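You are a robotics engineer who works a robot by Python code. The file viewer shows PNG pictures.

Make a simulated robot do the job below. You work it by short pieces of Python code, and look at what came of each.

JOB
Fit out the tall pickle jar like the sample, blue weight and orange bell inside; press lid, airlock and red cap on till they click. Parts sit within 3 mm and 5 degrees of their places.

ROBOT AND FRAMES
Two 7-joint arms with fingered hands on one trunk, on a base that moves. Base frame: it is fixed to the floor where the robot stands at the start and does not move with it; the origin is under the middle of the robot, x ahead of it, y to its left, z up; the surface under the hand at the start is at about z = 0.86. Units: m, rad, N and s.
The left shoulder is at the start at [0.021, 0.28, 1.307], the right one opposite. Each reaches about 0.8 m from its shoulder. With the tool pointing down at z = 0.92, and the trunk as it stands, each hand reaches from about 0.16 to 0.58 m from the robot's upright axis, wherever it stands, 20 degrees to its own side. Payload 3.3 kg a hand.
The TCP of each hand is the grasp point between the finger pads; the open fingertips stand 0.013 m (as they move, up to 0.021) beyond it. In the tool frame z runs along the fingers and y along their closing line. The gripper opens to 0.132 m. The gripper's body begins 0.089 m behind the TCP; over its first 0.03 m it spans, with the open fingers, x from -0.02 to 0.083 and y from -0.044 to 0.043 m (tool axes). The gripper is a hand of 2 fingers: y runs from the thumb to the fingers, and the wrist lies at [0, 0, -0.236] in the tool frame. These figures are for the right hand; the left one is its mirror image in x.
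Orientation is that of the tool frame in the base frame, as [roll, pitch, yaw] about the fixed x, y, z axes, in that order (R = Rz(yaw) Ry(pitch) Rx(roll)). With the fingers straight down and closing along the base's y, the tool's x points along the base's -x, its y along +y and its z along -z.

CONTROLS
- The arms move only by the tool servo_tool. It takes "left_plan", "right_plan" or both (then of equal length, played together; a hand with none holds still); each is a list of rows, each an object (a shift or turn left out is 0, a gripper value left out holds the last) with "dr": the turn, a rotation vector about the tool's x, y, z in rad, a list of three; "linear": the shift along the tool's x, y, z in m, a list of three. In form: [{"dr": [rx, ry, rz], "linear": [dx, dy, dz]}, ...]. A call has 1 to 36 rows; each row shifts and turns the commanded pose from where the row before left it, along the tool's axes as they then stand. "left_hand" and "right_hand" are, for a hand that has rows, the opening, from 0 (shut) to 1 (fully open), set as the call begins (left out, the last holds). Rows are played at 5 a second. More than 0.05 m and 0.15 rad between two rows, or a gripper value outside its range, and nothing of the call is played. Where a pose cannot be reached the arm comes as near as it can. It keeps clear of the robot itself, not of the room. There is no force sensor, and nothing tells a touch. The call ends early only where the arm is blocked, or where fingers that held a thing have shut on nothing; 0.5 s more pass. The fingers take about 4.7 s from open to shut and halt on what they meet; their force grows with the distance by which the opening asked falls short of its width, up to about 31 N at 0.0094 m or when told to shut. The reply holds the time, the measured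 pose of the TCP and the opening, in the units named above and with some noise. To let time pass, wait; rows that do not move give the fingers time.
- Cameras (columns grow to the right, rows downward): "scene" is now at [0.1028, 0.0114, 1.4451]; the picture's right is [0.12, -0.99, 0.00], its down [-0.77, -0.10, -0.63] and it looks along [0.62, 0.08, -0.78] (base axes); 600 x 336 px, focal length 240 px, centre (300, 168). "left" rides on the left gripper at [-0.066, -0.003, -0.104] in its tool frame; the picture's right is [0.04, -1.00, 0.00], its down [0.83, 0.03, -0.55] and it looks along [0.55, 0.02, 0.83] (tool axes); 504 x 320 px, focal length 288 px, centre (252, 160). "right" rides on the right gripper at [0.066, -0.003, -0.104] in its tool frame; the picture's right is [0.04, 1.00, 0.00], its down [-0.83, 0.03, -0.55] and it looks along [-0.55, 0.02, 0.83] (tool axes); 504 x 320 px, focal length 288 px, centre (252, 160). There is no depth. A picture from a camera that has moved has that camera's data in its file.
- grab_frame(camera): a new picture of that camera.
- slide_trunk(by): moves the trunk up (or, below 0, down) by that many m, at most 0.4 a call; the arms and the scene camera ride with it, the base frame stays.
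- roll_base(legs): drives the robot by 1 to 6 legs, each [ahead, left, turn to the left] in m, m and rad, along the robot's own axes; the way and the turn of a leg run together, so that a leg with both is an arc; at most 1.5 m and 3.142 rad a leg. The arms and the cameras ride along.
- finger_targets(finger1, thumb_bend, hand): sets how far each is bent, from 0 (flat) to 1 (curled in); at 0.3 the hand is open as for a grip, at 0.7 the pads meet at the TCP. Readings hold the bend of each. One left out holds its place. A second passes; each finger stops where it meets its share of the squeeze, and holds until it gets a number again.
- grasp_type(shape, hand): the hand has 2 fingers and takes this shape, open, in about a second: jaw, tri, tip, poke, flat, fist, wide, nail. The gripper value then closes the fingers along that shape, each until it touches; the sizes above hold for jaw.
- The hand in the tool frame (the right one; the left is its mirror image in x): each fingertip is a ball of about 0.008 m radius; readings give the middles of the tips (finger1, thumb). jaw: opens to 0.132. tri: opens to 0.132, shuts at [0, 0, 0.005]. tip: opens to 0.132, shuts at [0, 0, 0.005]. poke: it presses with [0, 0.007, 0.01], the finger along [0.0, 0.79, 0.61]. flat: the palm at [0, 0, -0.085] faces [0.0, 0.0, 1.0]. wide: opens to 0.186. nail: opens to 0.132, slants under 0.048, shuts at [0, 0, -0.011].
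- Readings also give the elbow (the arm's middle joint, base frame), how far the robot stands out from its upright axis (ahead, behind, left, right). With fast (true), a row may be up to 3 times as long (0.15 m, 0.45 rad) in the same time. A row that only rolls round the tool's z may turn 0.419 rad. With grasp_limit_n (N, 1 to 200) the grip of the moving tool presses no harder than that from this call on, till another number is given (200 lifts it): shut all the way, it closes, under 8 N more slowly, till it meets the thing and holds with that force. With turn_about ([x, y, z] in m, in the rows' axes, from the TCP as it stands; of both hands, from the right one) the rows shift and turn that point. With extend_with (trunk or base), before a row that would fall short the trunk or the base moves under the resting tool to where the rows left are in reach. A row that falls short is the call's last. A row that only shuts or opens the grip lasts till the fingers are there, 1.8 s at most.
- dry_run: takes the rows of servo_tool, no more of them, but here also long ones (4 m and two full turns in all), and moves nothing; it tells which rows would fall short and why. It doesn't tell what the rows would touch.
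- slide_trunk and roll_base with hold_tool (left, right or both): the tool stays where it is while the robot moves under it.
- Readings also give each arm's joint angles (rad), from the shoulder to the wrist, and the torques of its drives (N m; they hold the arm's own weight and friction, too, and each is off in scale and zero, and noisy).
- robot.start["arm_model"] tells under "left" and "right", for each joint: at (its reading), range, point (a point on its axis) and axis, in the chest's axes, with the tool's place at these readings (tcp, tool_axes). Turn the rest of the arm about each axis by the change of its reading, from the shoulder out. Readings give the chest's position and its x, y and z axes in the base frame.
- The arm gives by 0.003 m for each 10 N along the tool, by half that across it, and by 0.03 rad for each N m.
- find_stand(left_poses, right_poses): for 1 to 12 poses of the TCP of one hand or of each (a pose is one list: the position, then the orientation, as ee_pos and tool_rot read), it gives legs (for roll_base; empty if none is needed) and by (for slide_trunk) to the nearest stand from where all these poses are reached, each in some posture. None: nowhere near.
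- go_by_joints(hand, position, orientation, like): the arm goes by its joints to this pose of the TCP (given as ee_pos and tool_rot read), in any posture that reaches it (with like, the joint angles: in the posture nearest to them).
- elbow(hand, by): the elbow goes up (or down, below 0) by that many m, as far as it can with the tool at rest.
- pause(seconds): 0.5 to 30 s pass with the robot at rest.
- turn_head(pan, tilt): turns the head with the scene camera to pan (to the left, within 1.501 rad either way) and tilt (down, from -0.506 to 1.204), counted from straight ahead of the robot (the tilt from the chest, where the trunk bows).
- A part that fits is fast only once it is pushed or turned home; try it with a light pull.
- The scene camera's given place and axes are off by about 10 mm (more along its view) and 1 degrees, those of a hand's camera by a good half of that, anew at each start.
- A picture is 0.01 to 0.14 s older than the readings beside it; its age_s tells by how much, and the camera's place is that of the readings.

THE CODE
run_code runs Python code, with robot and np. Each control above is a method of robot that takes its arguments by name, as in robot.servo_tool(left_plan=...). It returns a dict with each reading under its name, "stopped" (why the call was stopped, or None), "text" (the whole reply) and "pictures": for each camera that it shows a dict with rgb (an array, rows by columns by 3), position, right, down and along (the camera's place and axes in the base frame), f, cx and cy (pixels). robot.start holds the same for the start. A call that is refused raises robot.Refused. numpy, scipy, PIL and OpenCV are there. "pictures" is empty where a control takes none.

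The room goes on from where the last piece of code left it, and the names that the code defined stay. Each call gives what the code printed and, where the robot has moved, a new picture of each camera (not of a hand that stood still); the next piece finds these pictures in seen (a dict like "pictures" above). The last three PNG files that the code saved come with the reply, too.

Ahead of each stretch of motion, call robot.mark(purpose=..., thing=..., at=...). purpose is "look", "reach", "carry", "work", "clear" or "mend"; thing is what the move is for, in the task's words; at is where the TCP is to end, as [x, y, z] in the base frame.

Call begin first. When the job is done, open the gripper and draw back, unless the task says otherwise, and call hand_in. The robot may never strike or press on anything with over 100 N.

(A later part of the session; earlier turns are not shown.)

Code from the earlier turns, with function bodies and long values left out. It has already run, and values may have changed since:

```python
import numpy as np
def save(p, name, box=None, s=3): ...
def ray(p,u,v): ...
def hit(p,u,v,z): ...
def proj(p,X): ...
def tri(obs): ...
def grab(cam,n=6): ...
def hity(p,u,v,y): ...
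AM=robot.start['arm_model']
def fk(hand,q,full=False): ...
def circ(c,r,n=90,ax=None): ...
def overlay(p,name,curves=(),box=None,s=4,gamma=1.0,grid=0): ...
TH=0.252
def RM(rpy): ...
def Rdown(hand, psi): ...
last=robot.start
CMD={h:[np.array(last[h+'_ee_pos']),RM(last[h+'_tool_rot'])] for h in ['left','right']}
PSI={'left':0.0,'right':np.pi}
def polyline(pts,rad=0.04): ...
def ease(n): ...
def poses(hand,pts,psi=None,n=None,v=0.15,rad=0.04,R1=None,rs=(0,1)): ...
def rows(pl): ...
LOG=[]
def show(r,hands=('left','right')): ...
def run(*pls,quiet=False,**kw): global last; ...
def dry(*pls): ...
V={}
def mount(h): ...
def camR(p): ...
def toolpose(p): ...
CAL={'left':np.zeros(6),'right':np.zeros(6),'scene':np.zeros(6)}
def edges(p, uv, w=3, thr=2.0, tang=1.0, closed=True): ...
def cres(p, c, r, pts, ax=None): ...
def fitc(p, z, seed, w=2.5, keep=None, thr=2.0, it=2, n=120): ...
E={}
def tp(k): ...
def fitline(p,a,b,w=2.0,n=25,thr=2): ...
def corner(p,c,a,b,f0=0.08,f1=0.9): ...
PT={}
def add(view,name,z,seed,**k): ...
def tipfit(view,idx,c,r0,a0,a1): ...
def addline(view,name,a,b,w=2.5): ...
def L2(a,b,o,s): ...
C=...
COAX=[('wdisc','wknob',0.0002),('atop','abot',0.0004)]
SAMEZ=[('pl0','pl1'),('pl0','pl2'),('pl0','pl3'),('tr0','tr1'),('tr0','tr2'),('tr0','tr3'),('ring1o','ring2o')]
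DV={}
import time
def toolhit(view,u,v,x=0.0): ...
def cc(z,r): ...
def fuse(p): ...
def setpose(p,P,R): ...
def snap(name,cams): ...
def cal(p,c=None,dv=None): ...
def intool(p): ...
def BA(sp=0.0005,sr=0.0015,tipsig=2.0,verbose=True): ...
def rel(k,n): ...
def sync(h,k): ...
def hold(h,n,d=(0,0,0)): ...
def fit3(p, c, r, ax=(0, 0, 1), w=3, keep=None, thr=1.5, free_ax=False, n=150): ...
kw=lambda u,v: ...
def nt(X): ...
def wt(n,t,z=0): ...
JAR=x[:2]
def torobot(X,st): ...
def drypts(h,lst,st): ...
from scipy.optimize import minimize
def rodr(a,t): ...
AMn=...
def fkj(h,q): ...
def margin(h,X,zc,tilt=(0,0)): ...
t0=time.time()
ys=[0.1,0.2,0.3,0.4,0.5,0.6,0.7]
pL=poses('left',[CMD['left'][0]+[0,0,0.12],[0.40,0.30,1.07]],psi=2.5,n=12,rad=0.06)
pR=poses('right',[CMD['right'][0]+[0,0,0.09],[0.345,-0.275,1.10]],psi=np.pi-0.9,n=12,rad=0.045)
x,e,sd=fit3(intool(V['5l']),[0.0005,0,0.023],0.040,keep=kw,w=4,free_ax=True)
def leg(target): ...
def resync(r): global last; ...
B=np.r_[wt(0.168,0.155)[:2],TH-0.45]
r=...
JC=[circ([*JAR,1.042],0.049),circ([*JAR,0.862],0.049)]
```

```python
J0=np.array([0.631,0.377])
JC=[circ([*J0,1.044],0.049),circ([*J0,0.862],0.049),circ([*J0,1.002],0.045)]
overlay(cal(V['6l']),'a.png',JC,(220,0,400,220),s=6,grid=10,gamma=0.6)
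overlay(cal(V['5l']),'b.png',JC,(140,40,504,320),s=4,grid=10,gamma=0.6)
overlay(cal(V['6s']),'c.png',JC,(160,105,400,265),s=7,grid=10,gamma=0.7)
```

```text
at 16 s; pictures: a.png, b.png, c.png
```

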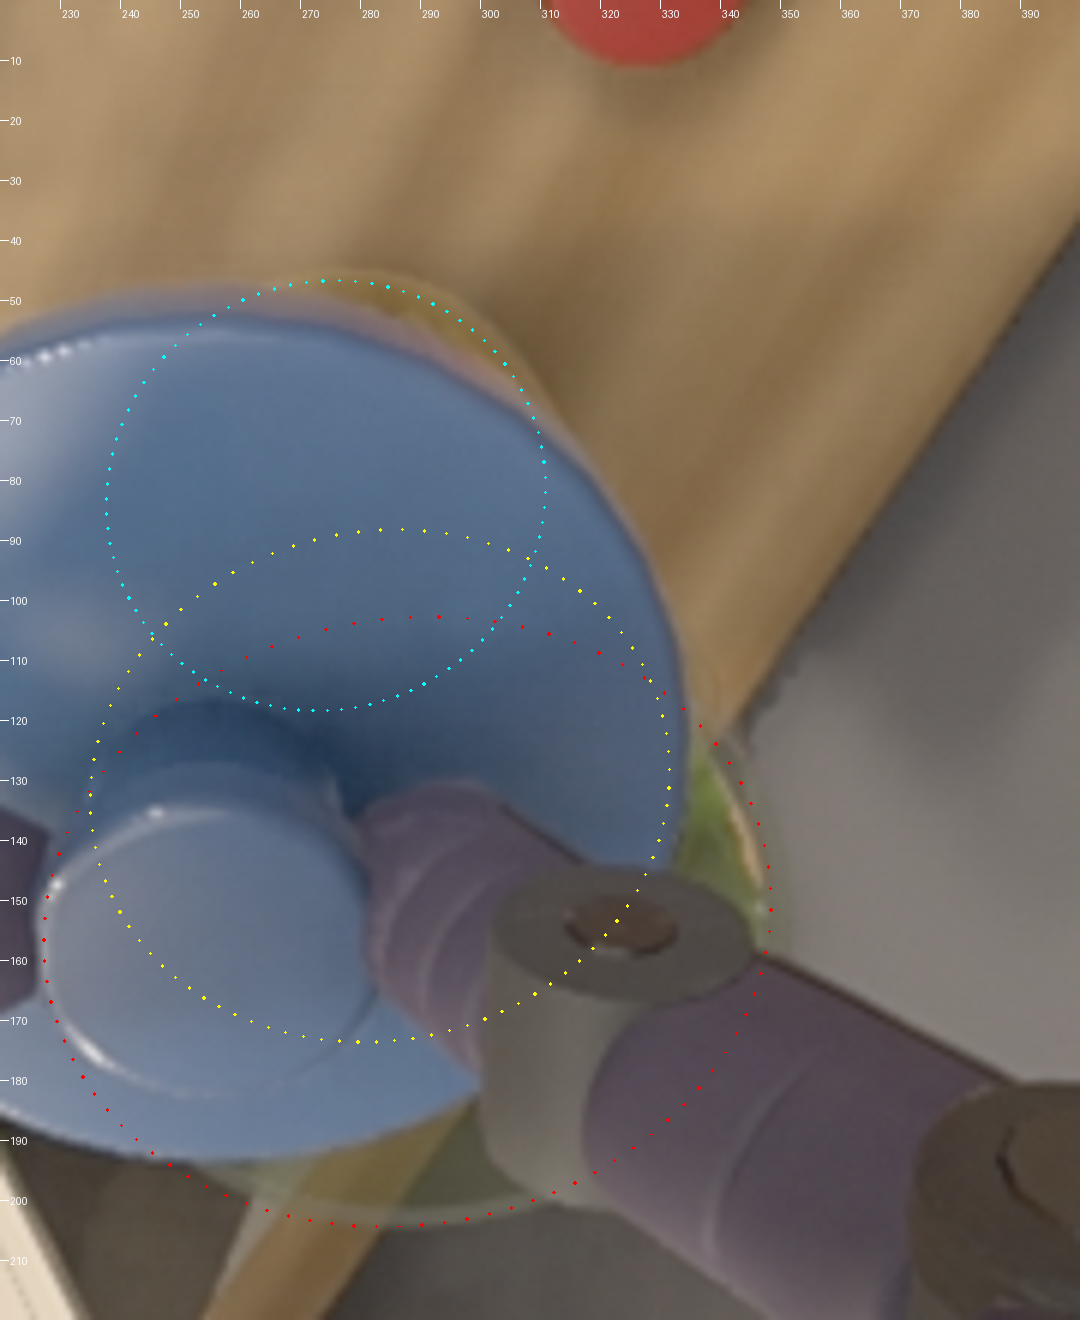

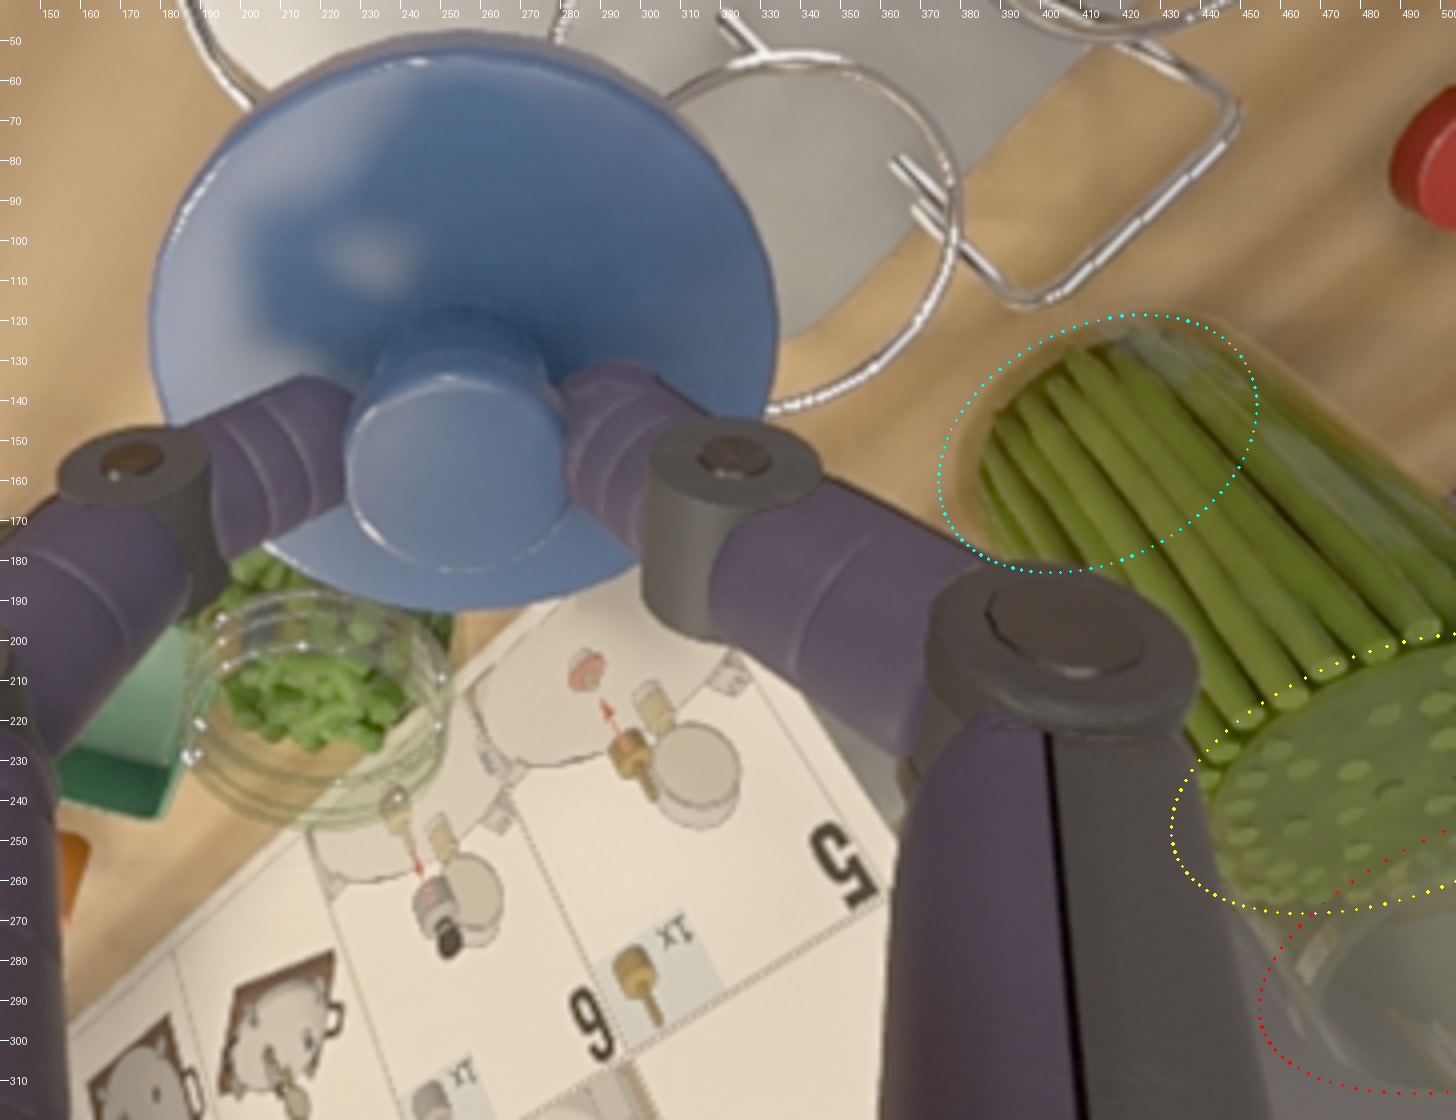

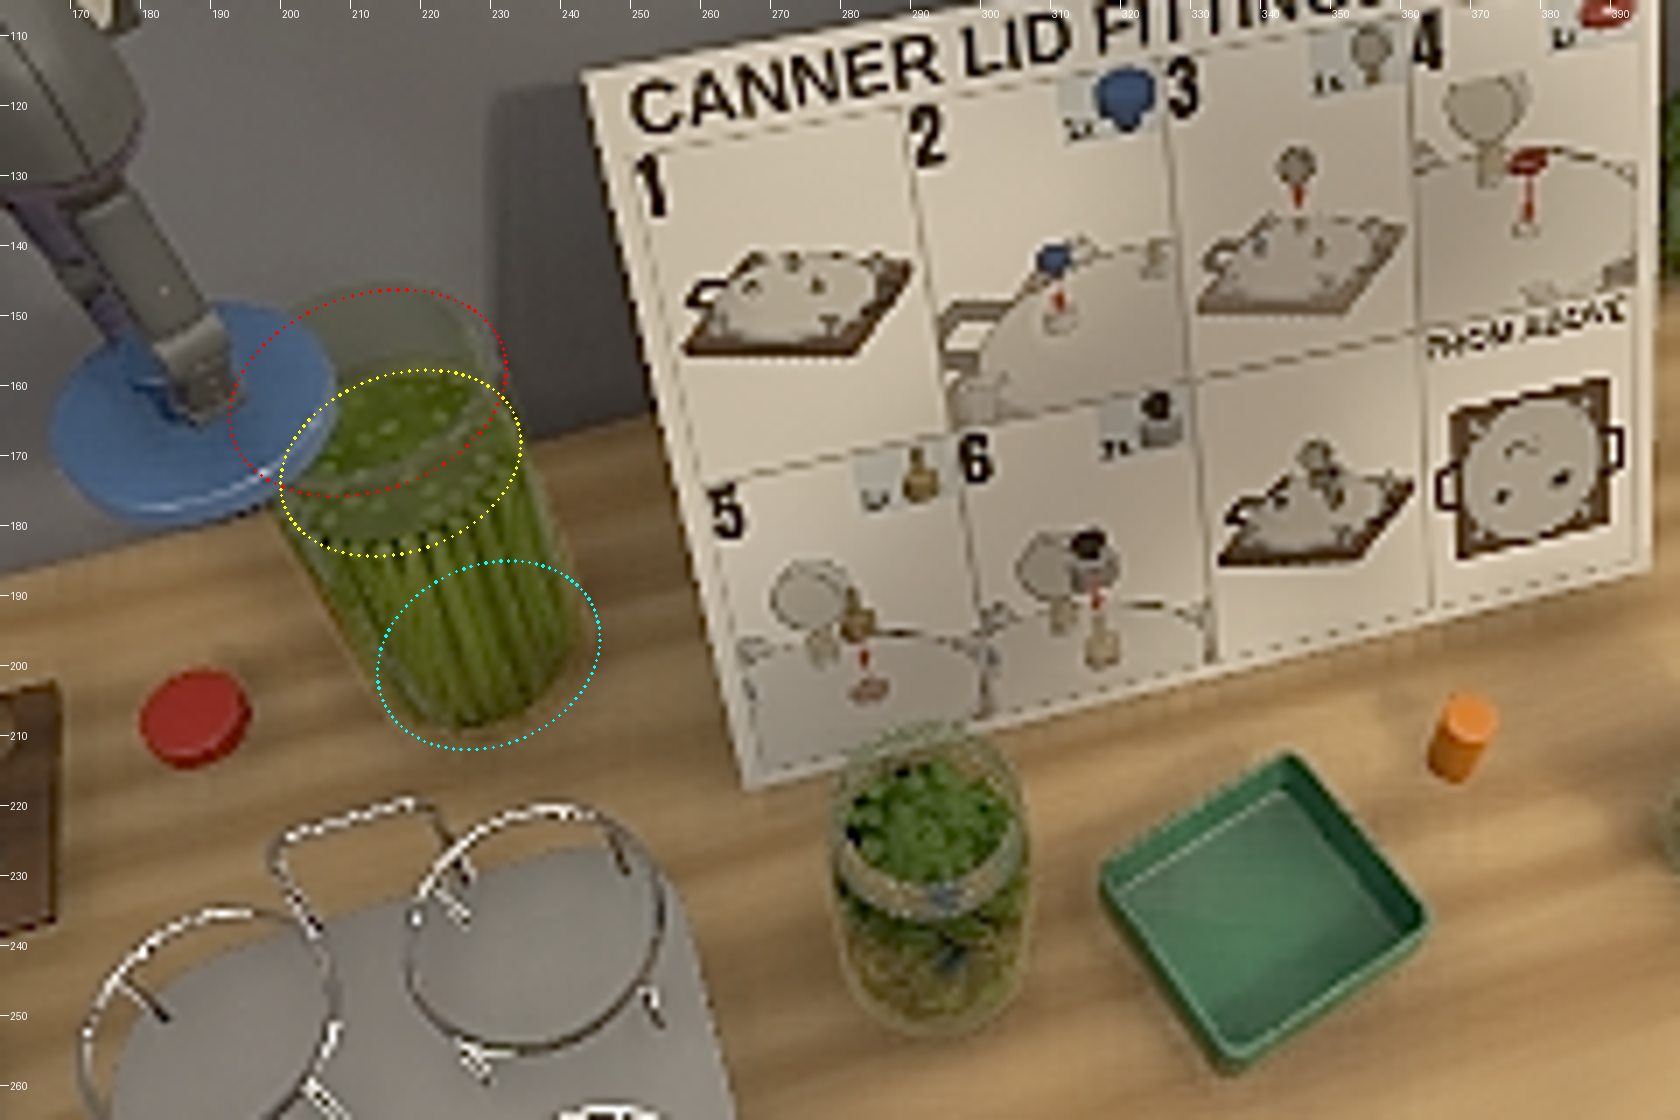

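```python
import cv2
S6=cal(V['6s']);S5=cal(V['5s'])
crn=[tri([(S5,*a),(S6,*b)]) for a,b in [((225,58.5),(243,115.2)),((379,53),(397.5,88.5)),((371.7,156),(396,186.3))]]
print(crn)
O=crn[0][0];eu=crn[1][0]-O;ev=crn[2][0]-crn[1][0];Wd,Hd=np.linalg.norm(eu),np.linalg.norm(ev);eu/=Wd;ev/=Hd
gu,gv=np.meshgrid(np.arange(-0.02,Wd+0.02,0.001),np.arange(-0.02,Hd+0.02,0.001));G=O+gu[...,None]*eu+gv[...,None]*ev
def rect(k):
    uv=proj(cal(V[k]),G.reshape(-1,3)).reshape(*gu.shape,2).astype(np.float32)-0.5
    return cv2.remap(np.asarray(V[k]['rgb'],np.float32).mean(2),uv[...,0],uv[...,1],cv2.INTER_CUBIC)
ref=cv2.GaussianBlur(rect('6s'),(0,0),1.2)
mk=np.zeros(ref.shape,np.uint8);mk[45:-40,40:-40]=1
feats=cv2.goodFeaturesToTrack(ref,45,0.02,28,mask=mk,blockSize=15)[:,0].astype(int)
def signmatch(k,maxn=12,thr=0.9):
    im=cv2.GaussianBlur(rect(k),(0,0),1.2 if k[-1]=='s' else 1.5);out=[];h=16;w=9
    for i,(u,v) in enumerate(feats):
        m=cv2.matchTemplate(im[v-h-w:v+h+w+1,u-h-w:u+h+w+1],ref[v-h:v+h+1,u-h:u+h+1],cv2.TM_CCOEFF_NORMED)
        b,a=np.unravel_index(m.argmax(),m.shape)
        if m[b,a]<thr or min(a,b)==0 or max(a,b)==2*w: continue
        da=0.5*(m[b,a-1]-m[b,a+1])/(m[b,a-1]-2*m[b,a]+m[b,a+1]);db=0.5*(m[b-1,a]-m[b+1,a])/(m[b-1,a]-2*m[b,a]+m[b+1,a])
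        d=np.array([a+da-w,b+db-w])*0.001
        out.append((m[b,a],i,proj(cal(V[k]),G[v,u]+d[0]*eu+d[1]*ev),d))
    out.sort(key=lambda t:-t[0]);out=out[:maxn]
    for s,i,uv,d in out: PT[k,'sg%02d'%i]=uv;PT['6s','sg%02d'%i]=REFUV[i]
    print(k,len(out),[(i,(d*1000).round(1).tolist()) for s,i,uv,d in out][:8])
REFUV=[proj(S6,G[v,u]) for u,v in feats]
for k in ['5l','6l','6r','0r']: signmatch(k,8,0.88)
signmatch('5s',40)
for i in range(4): PT['5s','tr%d'%i]=PT['1s','tr%d'%i]+0
for i in range(4): PT.pop(('5s','tr%d'%i))
add('6s','belltop',0.8932,[(366.3,207.5),(373.7,207.5),(370,204),(370,211)],w=0.8)
add('5s','belltop',0.8932,[(332.8,168.2),(340,168.2),(336.5,165.3),(336.5,171.2)],w=0.8)
x=add('5s','lidtop',0.879,[(75,156),(110.5,146),(88,162.5),(98,139.3)],w=1.2);C['lidtop']=[x[0],x[1],0.879,x[2]]
add('6s','lidtop',0.879,[(69.7,241),(112,224),(80,251),(101,215.3)],w=1.2)
x=add('5s','rim',1.044,[(196.2,86),(210,92.5),(179,93.5),(203,102)],w=1,thr=0.7,keep=lambda u,v:(v<97));C['rim']=[0.634,0.380,1.044,0.049]
add('6s','rim',1.044,[(216,145.3),(231,156),(201,150),(213,174.5)],w=1,thr=0.7,keep=lambda u,v:((v<158)&(u>203))|((v>169)&(u>205)))
add('6l','rim',1.044,[(285,204.3),(255,197.5),(351.5,152),(346,130)],w=1.2,thr=0.7,keep=lambda u,v:((v>196)&(u<303))|((u>340)&(v<157)&(v>138)))
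BA()
for k,nm,box in [('6l','a.png',(220,0,400,220)),('6s','b.png',(50,125,260,265))]:
    overlay(cal(V[k],dv=DV[k]),nm,[E[k,'rim'],circ(C['rim'][:3],C['rim'][3],40),circ([*C['rim'][:2],0.862],C['rim'][3],40)],box,s=6,grid=10,gamma=0.6)
print({k:v for k,v in DV.items() if k[0] in '56'})
```

```text
[(array([0.698 , 0.289 , 1.1283]), [array([-0.0687,  0.087 ]), array([ 0.0651, -0.1006])]), (array([ 0.7752, -0.1218,  1.1272]), [array([ 0.1815, -0.2508]), array([-0.171 ,  0.2473])]), (array([ 0.628 , -0.1492,  0.8699]), [array([-0.0823,  0.0869]), array([ 0.0703, -0.0951])])]
5l 8 [(18, [-6.5, 0.7]), (40, [-3.7, 0.8]), (27, [-4.9, 1.1]), (41, [-5.9, -0.1]), (34, [-5.1, 0.8]), (10, [-5.6, 1.3]), (8, [-7.3, 0.5]), (31, [-4.2, 0.7])]
6l 1 [(1, [-7.8, -2.0])]
6r 5 [(4, [-0.1, -0.1]), (2, [0.4, -0.5]), (3, [0.3, 0.5]), (19, [0.3, 0.6]), (38, [1.3, 0.2])]
0r 5 [(33, [5.1, 3.1]), (2, [3.7, 3.1]), (14, [4.2, 4.1]), (19, [3.3, 4.2]), (4, [2.8, 4.0])]
5s 38 [(12, [-0.2, -0.1]), (30, [0.0, 0.0]), (4, [0.6, 0.9]), (29, [-0.3, 0.3]), (21, [-0.0, 0.1]), (3, [0.8, 0.6]), (17, [-0.3, -0.2]), (44, [0.2, 0.4])]
6s belltop [ 0.5463 -0.0397  0.0103] 120 0.2
5s belltop [ 0.548  -0.0381  0.0106] 117 0.19
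5s lidtop [0.5414 0.7445 0.0522] 120 0.09
6s lidtop [0.5411 0.7435 0.0521] 120 0.09
5s rim [0.6408 0.3869 0.0486] 62 0.16
6s rim [0.6347 0.3812 0.0499] 53 0.26
6l rim [0.634  0.3788 0.0486] 25 0.16
1l wdisc rms 0.50; 1l wknob rms 0.51; 2l wknob rms 0.48; 2l tr2 [ 0.0275 -0.8833]; tip 1l 1 [2.1 0.5]; tip 0l 0 [ 0.  -1.7]; tip 1r 1 [-2.6 -0.5]; tip 0r 0 [ 2.4 -0.9]; 
cost 110.27761594487677
left [-0.0005 -0.0002 -0.0068  0.0021 -0.0111 -0.0026] +- [0.0005 0.0005 0.0007 0.0027 0.0027 0.0029]
right [ 0.0046 -0.0045  0.0093 -0.0076 -0.0041 -0.0036] +- [0.0004 0.0004 0.0006 0.0025 0.0022 0.002 ]
scene [-0.0035  0.0003 -0.0008 -0.012  -0.001   0.0054] +- [0.0024 0.0027 0.0016 0.004  0.0035 0.0016]
abot [ 0.4768 -0.2973  0.8926  0.0182] +- [0.0005 0.0005 0.0011 0.0001]
atop [ 0.4769 -0.2973  0.9419  0.0178] +- [0.0005 0.0005 0.0008 0.0001]
belltop [ 0.5474 -0.038   0.8935  0.0106] +- [0.0008 0.0006 0.0009 0.0001]
lidtop [0.5472 0.7497 0.8683 0.0524] +- [0.0029 0.0043 0.004  0.0005]
rim [0.6321 0.3798 1.0468 0.0483] +- [0.0012 0.0007 0.0014 0.0003]
ring1o [ 0.5355 -0.4853  0.8746  0.0343] +- [0.0009 0.0013 0.0014 0.0002]
ring2o [ 0.6413 -0.458   0.8746  0.0425] +- [0.0013 0.0012 0.0014 0.0003]
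wdisc [0.3747 0.1585 0.8729 0.04  ] +- [0.0005 0.0004 0.0011 0.0002]
wknob [0.3746 0.1584 0.8961 0.0128] +- [0.0004 0.0004 0.001  0.0001]
{'5l': array([ 0.    ,  0.    , -0.    ,  0.0001,  0.    ,  0.0001]), '5s': array([-0.    , -0.0003,  0.0001, -0.0006,  0.0002, -0.0001]), '6l': array([ 0.    , -0.    ,  0.0002, -0.0001, -0.0001, -0.0001]), '6r': array([-0.    , -0.0003,  0.    , -0.0007,  0.    , -0.0006]), '6s': array([ 0.0002,  0.0003, -0.0002,  0.0006, -0.0004,  0.0006])}
at 16 s; pictures: a.png, b.png
```

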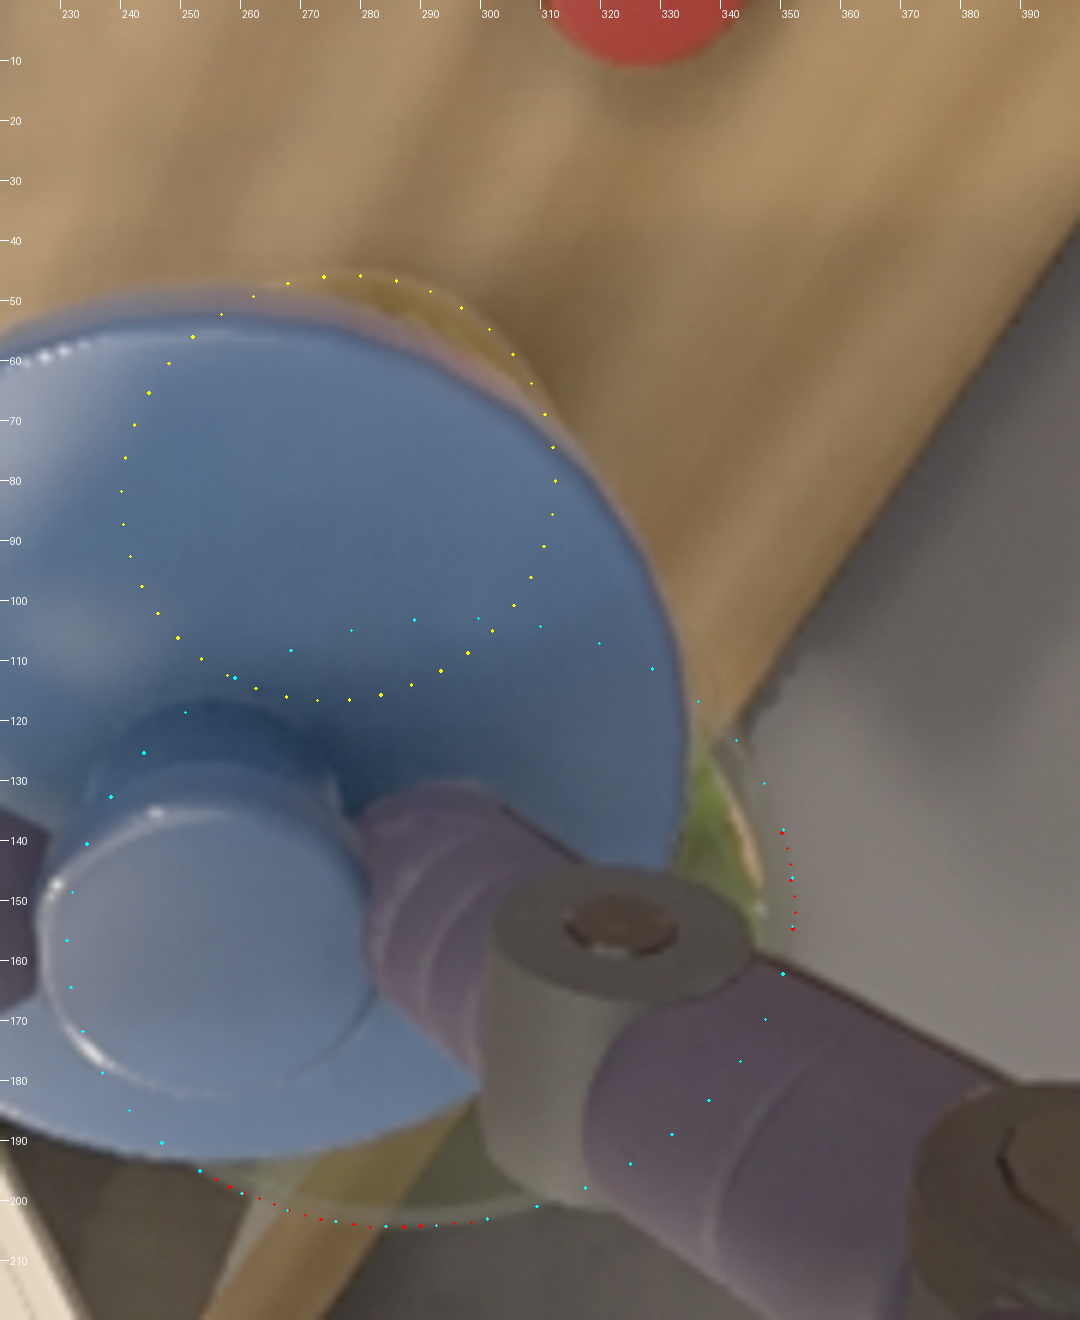

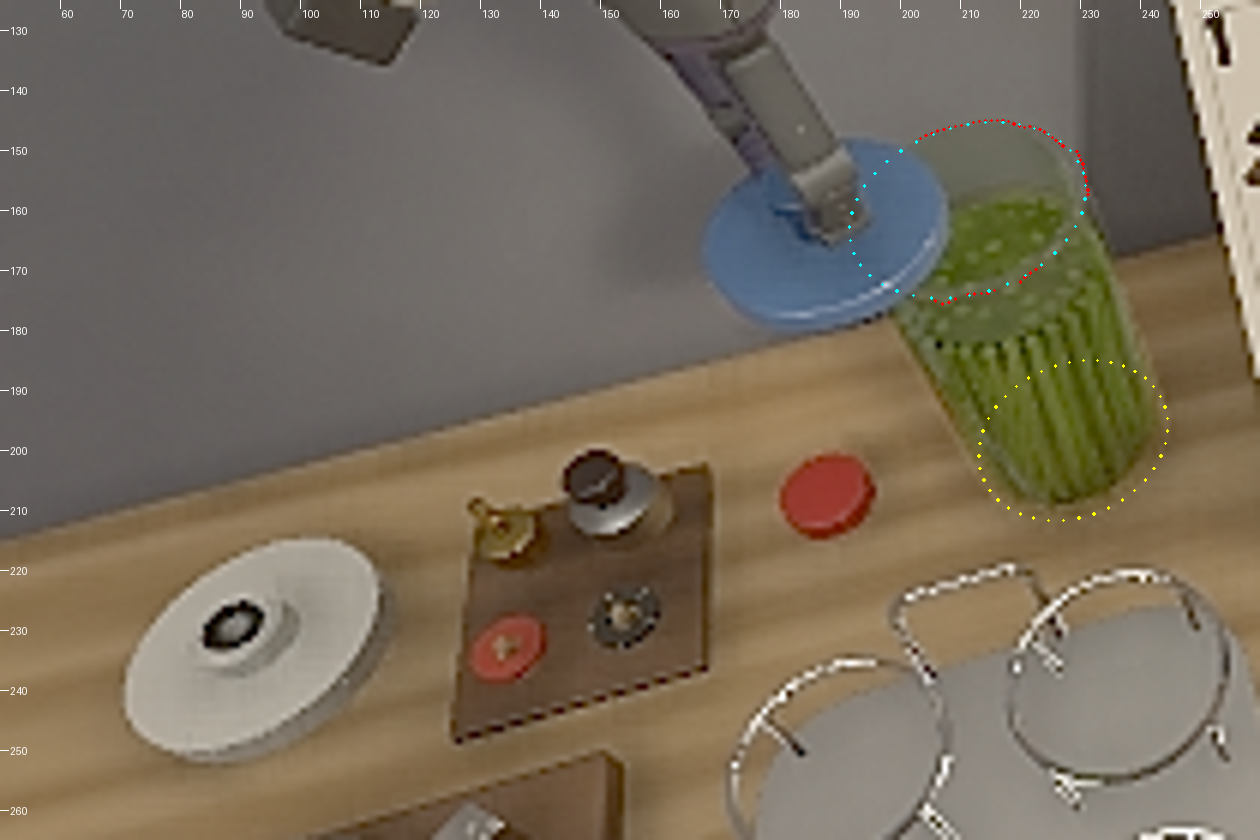

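```python
robot.mark(purpose='carry',thing='blue weight into the tall pickle jar',at=[0.632,0.380,1.04])
sync('left','6l')
r=run(poses('left',[[0.6325,0.3798,1.112],[0.6325,0.3798,1.093]],psi=2.3,n=7,rad=0.03))
snap('7',['left','scene'])
def jc(): return [circ(C['rim'][:3],C['rim'][3],40),circ(C['rim'][:3],0.045,40),circ([*C['rim'][:2],0.862],C['rim'][3],40)]
overlay(cal(V['7l']),'a.png',jc(),(150,0,370,200),s=6,grid=10,gamma=0.6)
overlay(cal(V['7s']),'b.png',jc(),(170,120,260,220),s=10,grid=10,gamma=0.6)
```

```text
t 18.1 stopped None base [0.1234, 0.1913, -0.193] chest [0.1292, 0.1905, 1.3651]
  left [0.6323, 0.3798, 1.0922] [-3.14, 0.002, -0.841] err [-0.0002  0.     -0.0008] [0.0026 0.0001 0.0006] gap 0.0189 
    q [1.932, 0.442, -2.145, 1.384, -1.223, 0.389, 0.271] tq [14.51, -0.94, 5.55, -2.11, 0.08, -0.02, 0.22] tips [[0.0004, 0.0186, 0.0052], [-0.0002, -0.0172, 0.005]] elbow [0.4739, 0.5124, 1.4493]
at 18 s; pictures: scene, left, a.png, b.png
```

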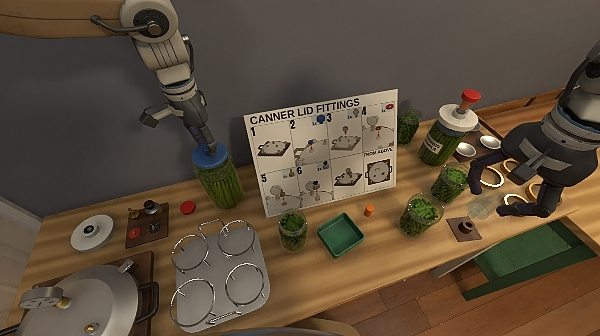

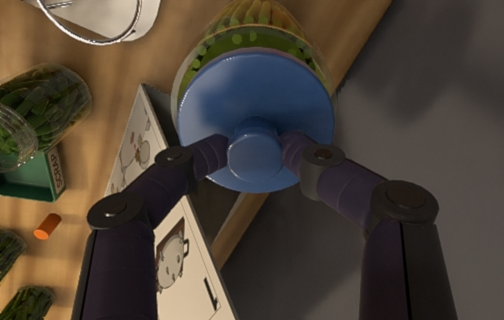

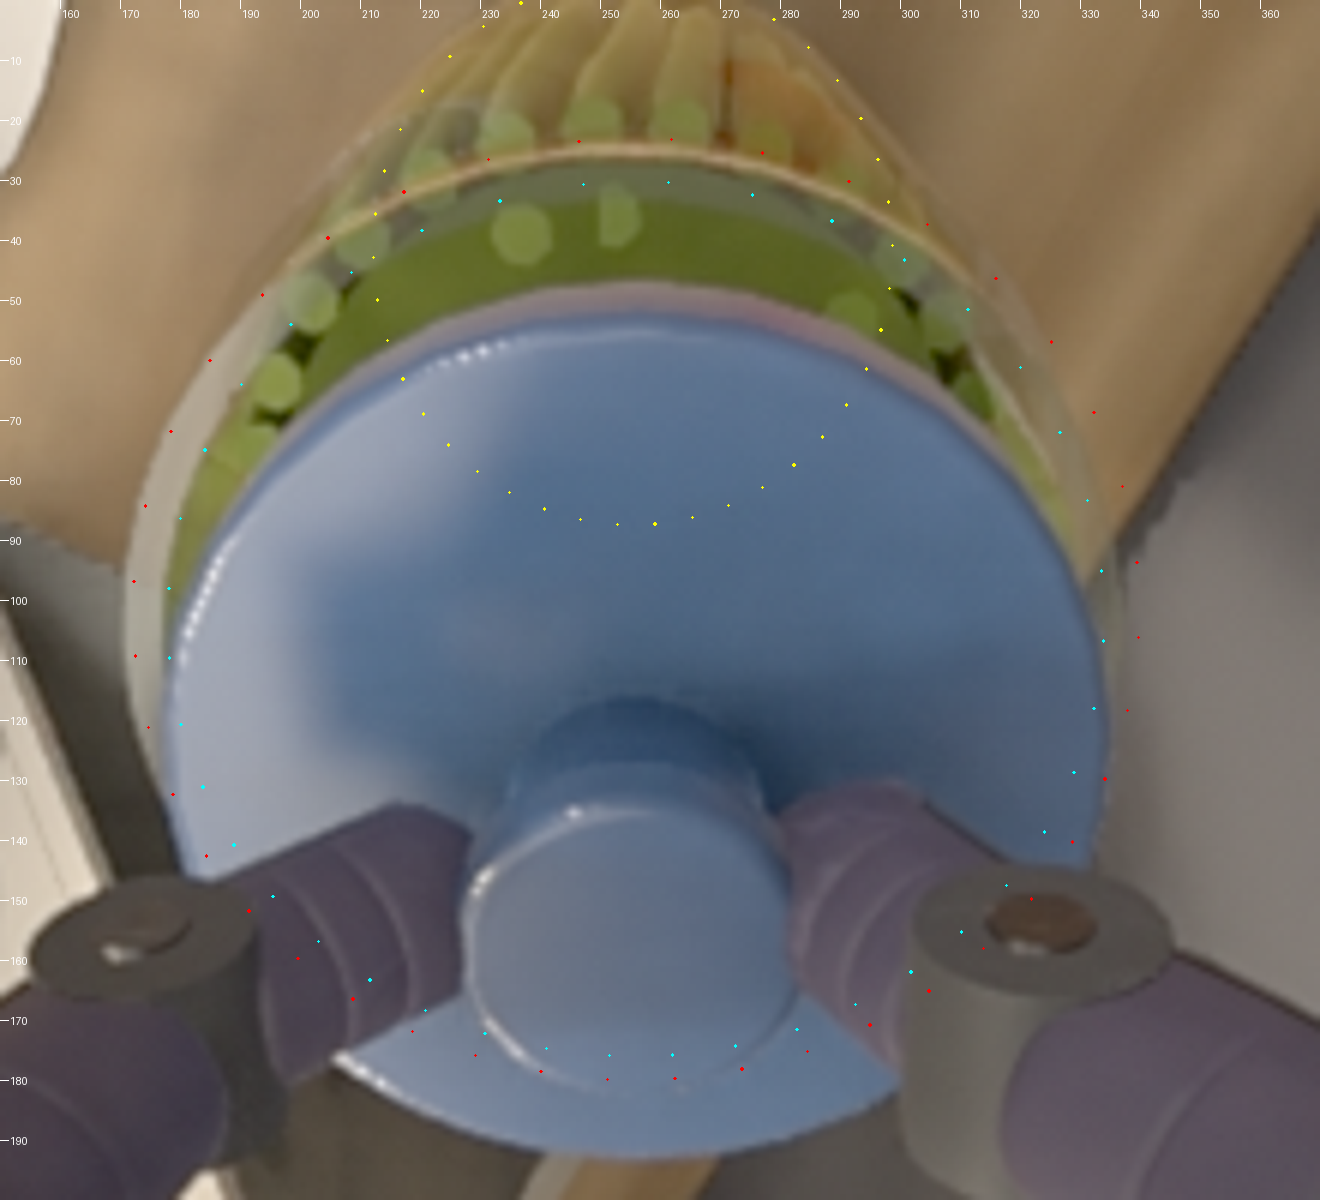

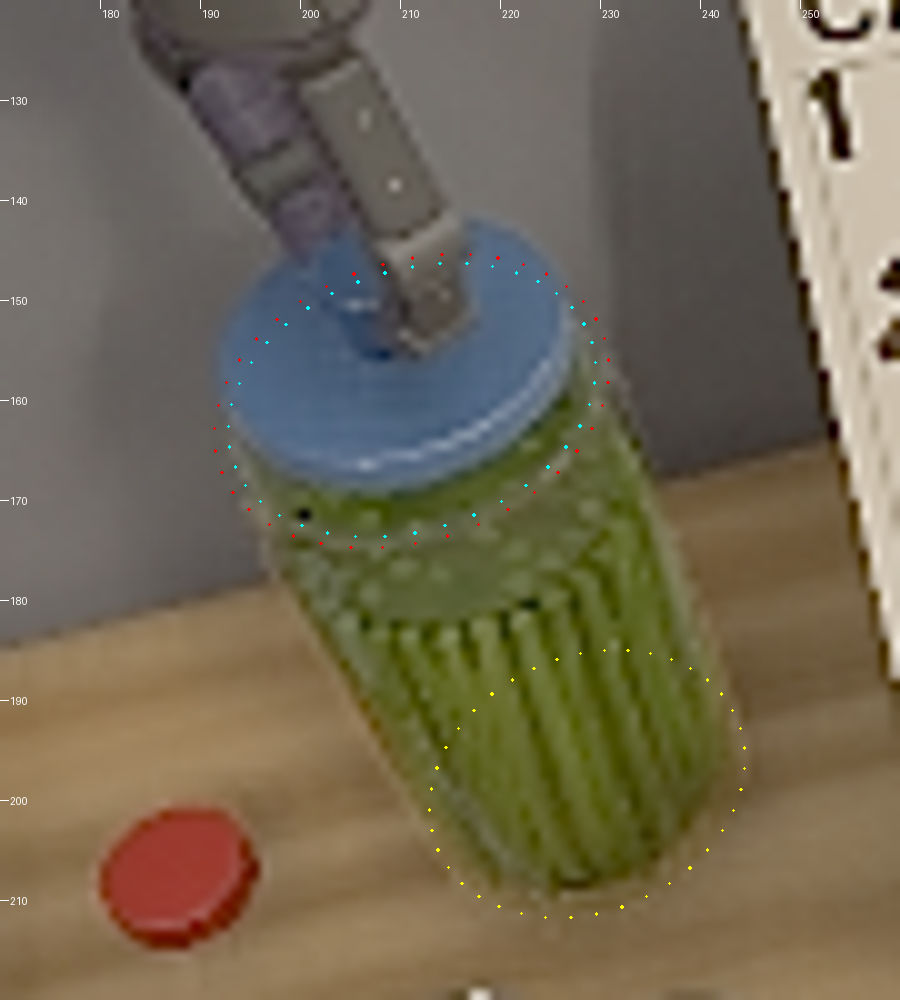

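```python
add('7l','rim',1.047,[(170.7,104),(338,102),(254,26.4),(190,52)],w=1.0,thr=0.7,keep=lambda u,v:(v<118),n=200)
x=add('7l','rimi',1.047,[(177,104),(329,86),(254,33.5),(190,63)],w=1.2,thr=0.7,keep=lambda u,v:((v<100)&(u<250))|((v<60)),n=200);C['rimi']=[x[0],x[1],1.047,x[2]]
COAX.append(('rim','rimi',0.0001));SAMEZ.append(('rim','rimi'))
add('7l','belltop',0.8935,C['belltop'][[0,1,3]],w=1.5)
BA(verbose=False)
print(C['rim'],C['rimi'],DV['7l'],CAL,rel('7l','rim'))
x,e,sd=fit3(intool(V['7l']),[0.0005,0,0.022],0.0403,keep=lambda u,v:((v>95)&(v<135))|(v>180),w=2);print('weight in tool',x,sd)
Jc=C['rim'][:2]
overlay(cal(V['7l'],dv=DV['7l']),'a.png',[E['7l','rim'],E['7l','rimi'],e],(150,0,370,200),s=6,grid=10,gamma=0.6)
overlay(cal(V['5l'],dv=DV['5l']),'b.png',[circ([*Jc,1.004],0.0405,60),circ([*Jc,0.999],0.0405,60),circ(C['rim'][:3],C['rim'][3])],(410,180,504,320),s=9,grid=10,gamma=0.6)
overlay(cal(V['5s'],dv=DV['5s']),'c.png',[circ([*Jc,1.004],0.0405,60),circ([*Jc,0.999],0.0405,60),circ(C['rim'][:3],C['rim'][3])],(165,80,230,130),s=16,grid=10,gamma=0.6)
for u,v in [(173,155),(324,153.5)]: print(toolhit('7l',u,v,-0.009),toolhit('7l',u,v,-0.0095))
print(toolhit('7l',154.5,160,-0.009),toolhit('7l',193,155,-0.009),toolhit('7l',345.5,157,-0.009),toolhit('7l',302,153,-0.009))
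```

```text
7l rim [0.6317 0.3782 0.048 ] 88 0.27
7l rimi [0.6313 0.3786 0.0442] 63 0.29
7l belltop [ 0.5473 -0.0424  0.0106] 120 0.16
[0.6322 0.3791 1.0465 0.0481] [0.6322 0.3791 1.0464 0.0447] [ 0.0003  0.0008 -0.      0.0011 -0.0002 -0.0001] {'left': array([-0.0005, -0.0001, -0.0067,  0.0029, -0.0114,  0.0004]), 'right': array([ 0.0047, -0.0044,  0.0093, -0.0073, -0.0046, -0.0036]), 'scene': array([-0.0037, -0.0002, -0.0001, -0.0131, -0.0002,  0.0056])} [0.0012 0.0015 0.0457]
weight in tool [ 0.001  -0.      0.0231  0.      0.    ] 0.2422557556196127
[-0.009   0.0335 -0.0114] [-0.0095  0.0332 -0.0122]
[-0.009  -0.0267 -0.0143] [-0.0095 -0.0265 -0.0151]
[-0.009   0.0401 -0.0146] [-0.009   0.0252 -0.0119] [-0.009  -0.0342 -0.0173] [-0.009  -0.0183 -0.0134]
at 18 s; pictures: a.png, b.png, c.png
```

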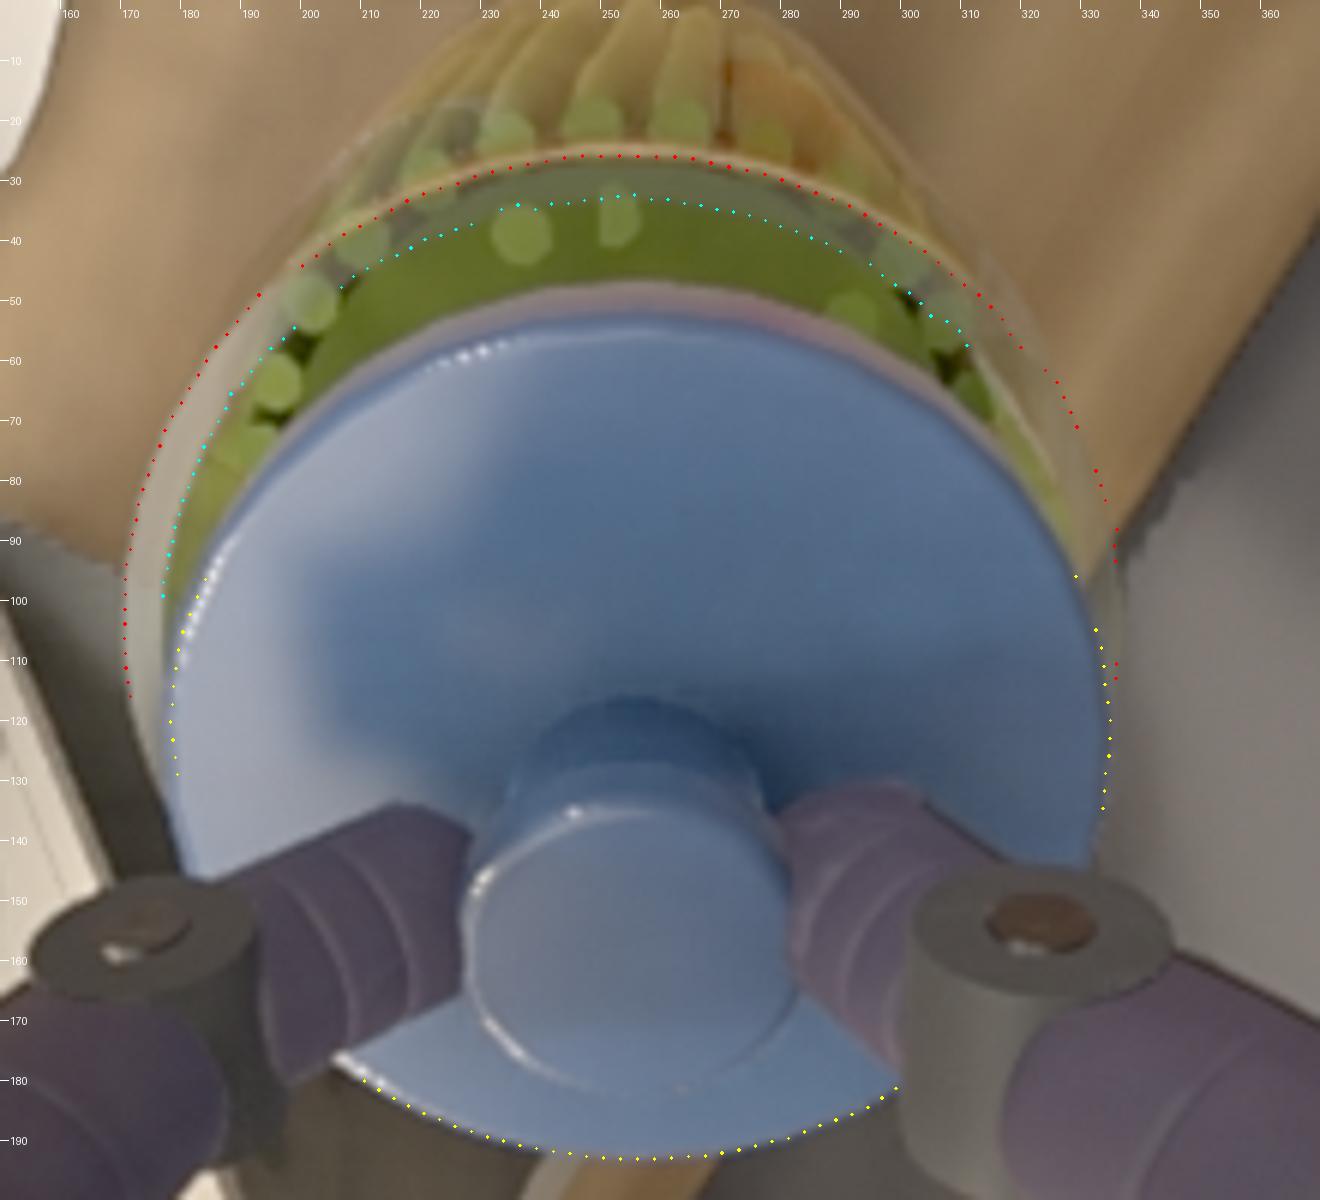

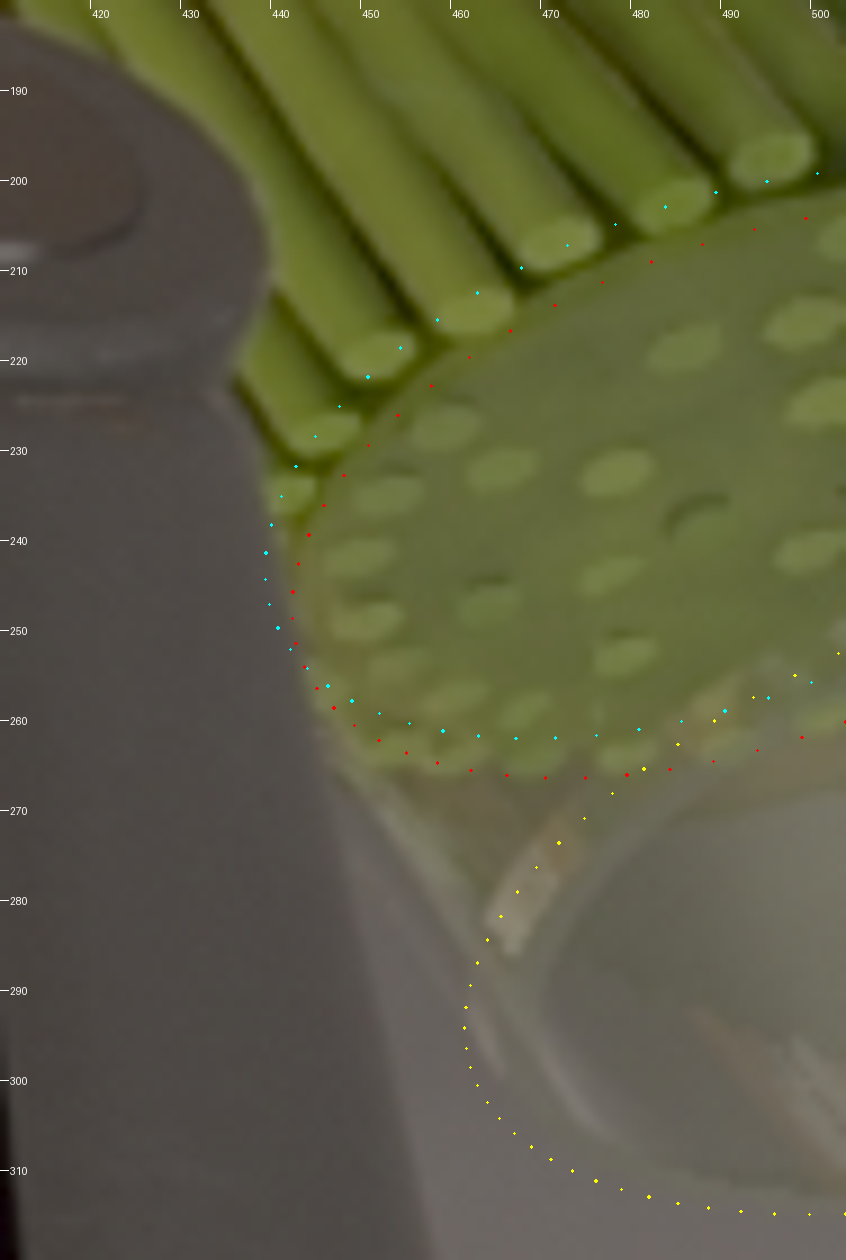

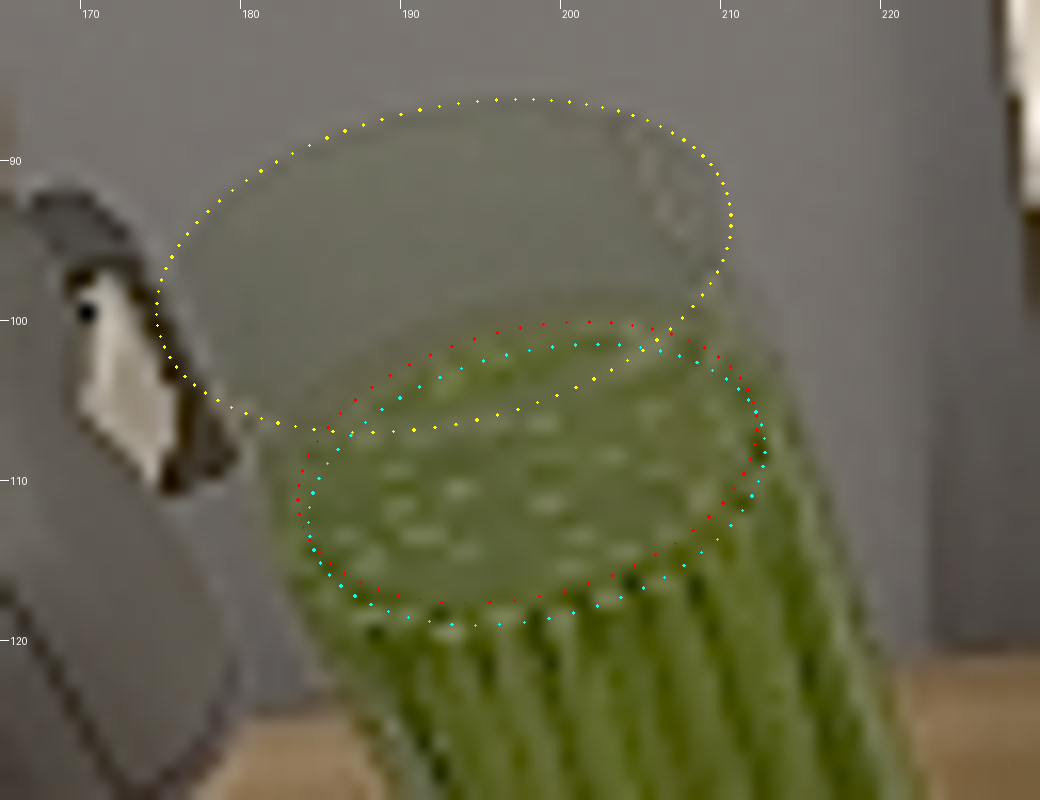

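```python
sync('left','7l')
Rl=Rdown('left',2.3);off=Rl@np.array([0.0007,0.0003,0])
T=np.array([*C['rim'][:2],0])-off
r=run(poses('left',[T+[0,0,1.083],T+[0,0,1.0372]],psi=2.3,n=8,rad=0.005))
snap('8',['left','scene'])
I=intool(V['8l'])
x,e,sd=fit3(I,[0.0005,0,0.022],0.0403,keep=lambda u,v:((v>95)&(v<135))|(v>180),w=2);print('weight in tool',x,sd)
x2,e2,sd=fit3(I,rel('8l','rim'),0.0481,keep=lambda u,v:(v<140)|(v>230),w=3,thr=0.7);print('rim in tool',x2,sd,rel('8l','rim'))
overlay(cal(V['8l']),'a.png',jc()[:2]+[e,e2],(110,20,400,280),s=5,grid=10,gamma=0.6)
overlay(cal(V['8s']),'b.png',jc()+[circ([*Jc,1.0025],0.0405,40)],(170,120,260,220),s=10,grid=10,gamma=0.6)
```

```text
t 20.4 stopped None base [0.1234, 0.1913, -0.193] chest [0.1291, 0.1903, 1.3651]
  left [0.6327, 0.3799, 1.0369] [3.138, -0.001, -0.845] err [ 0.0008  0.0001 -0.0003] [-0.0031  0.002  -0.0034] gap 0.0178 
    q [1.805, 0.442, -2.154, 1.353, -1.136, 0.307, 0.269] tq [14.47, -0.41, 5.55, -1.89, 0.09, -0.07, 0.13] tips [[0.0008, 0.0172, 0.0035], [0.0003, -0.0159, 0.0047]] elbow [0.4811, 0.5102, 1.4152]
weight in tool [ 0.0008 -0.0003  0.0205  0.      0.    ] 0.3412785258876191
rim in tool [ 0.0007  0.0009 -0.0093 -0.     -0.    ] 0.32857469220008484 [ 0.0004  0.0007 -0.0095]
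at 20 s; pictures: scene, left, a.png, b.png
```

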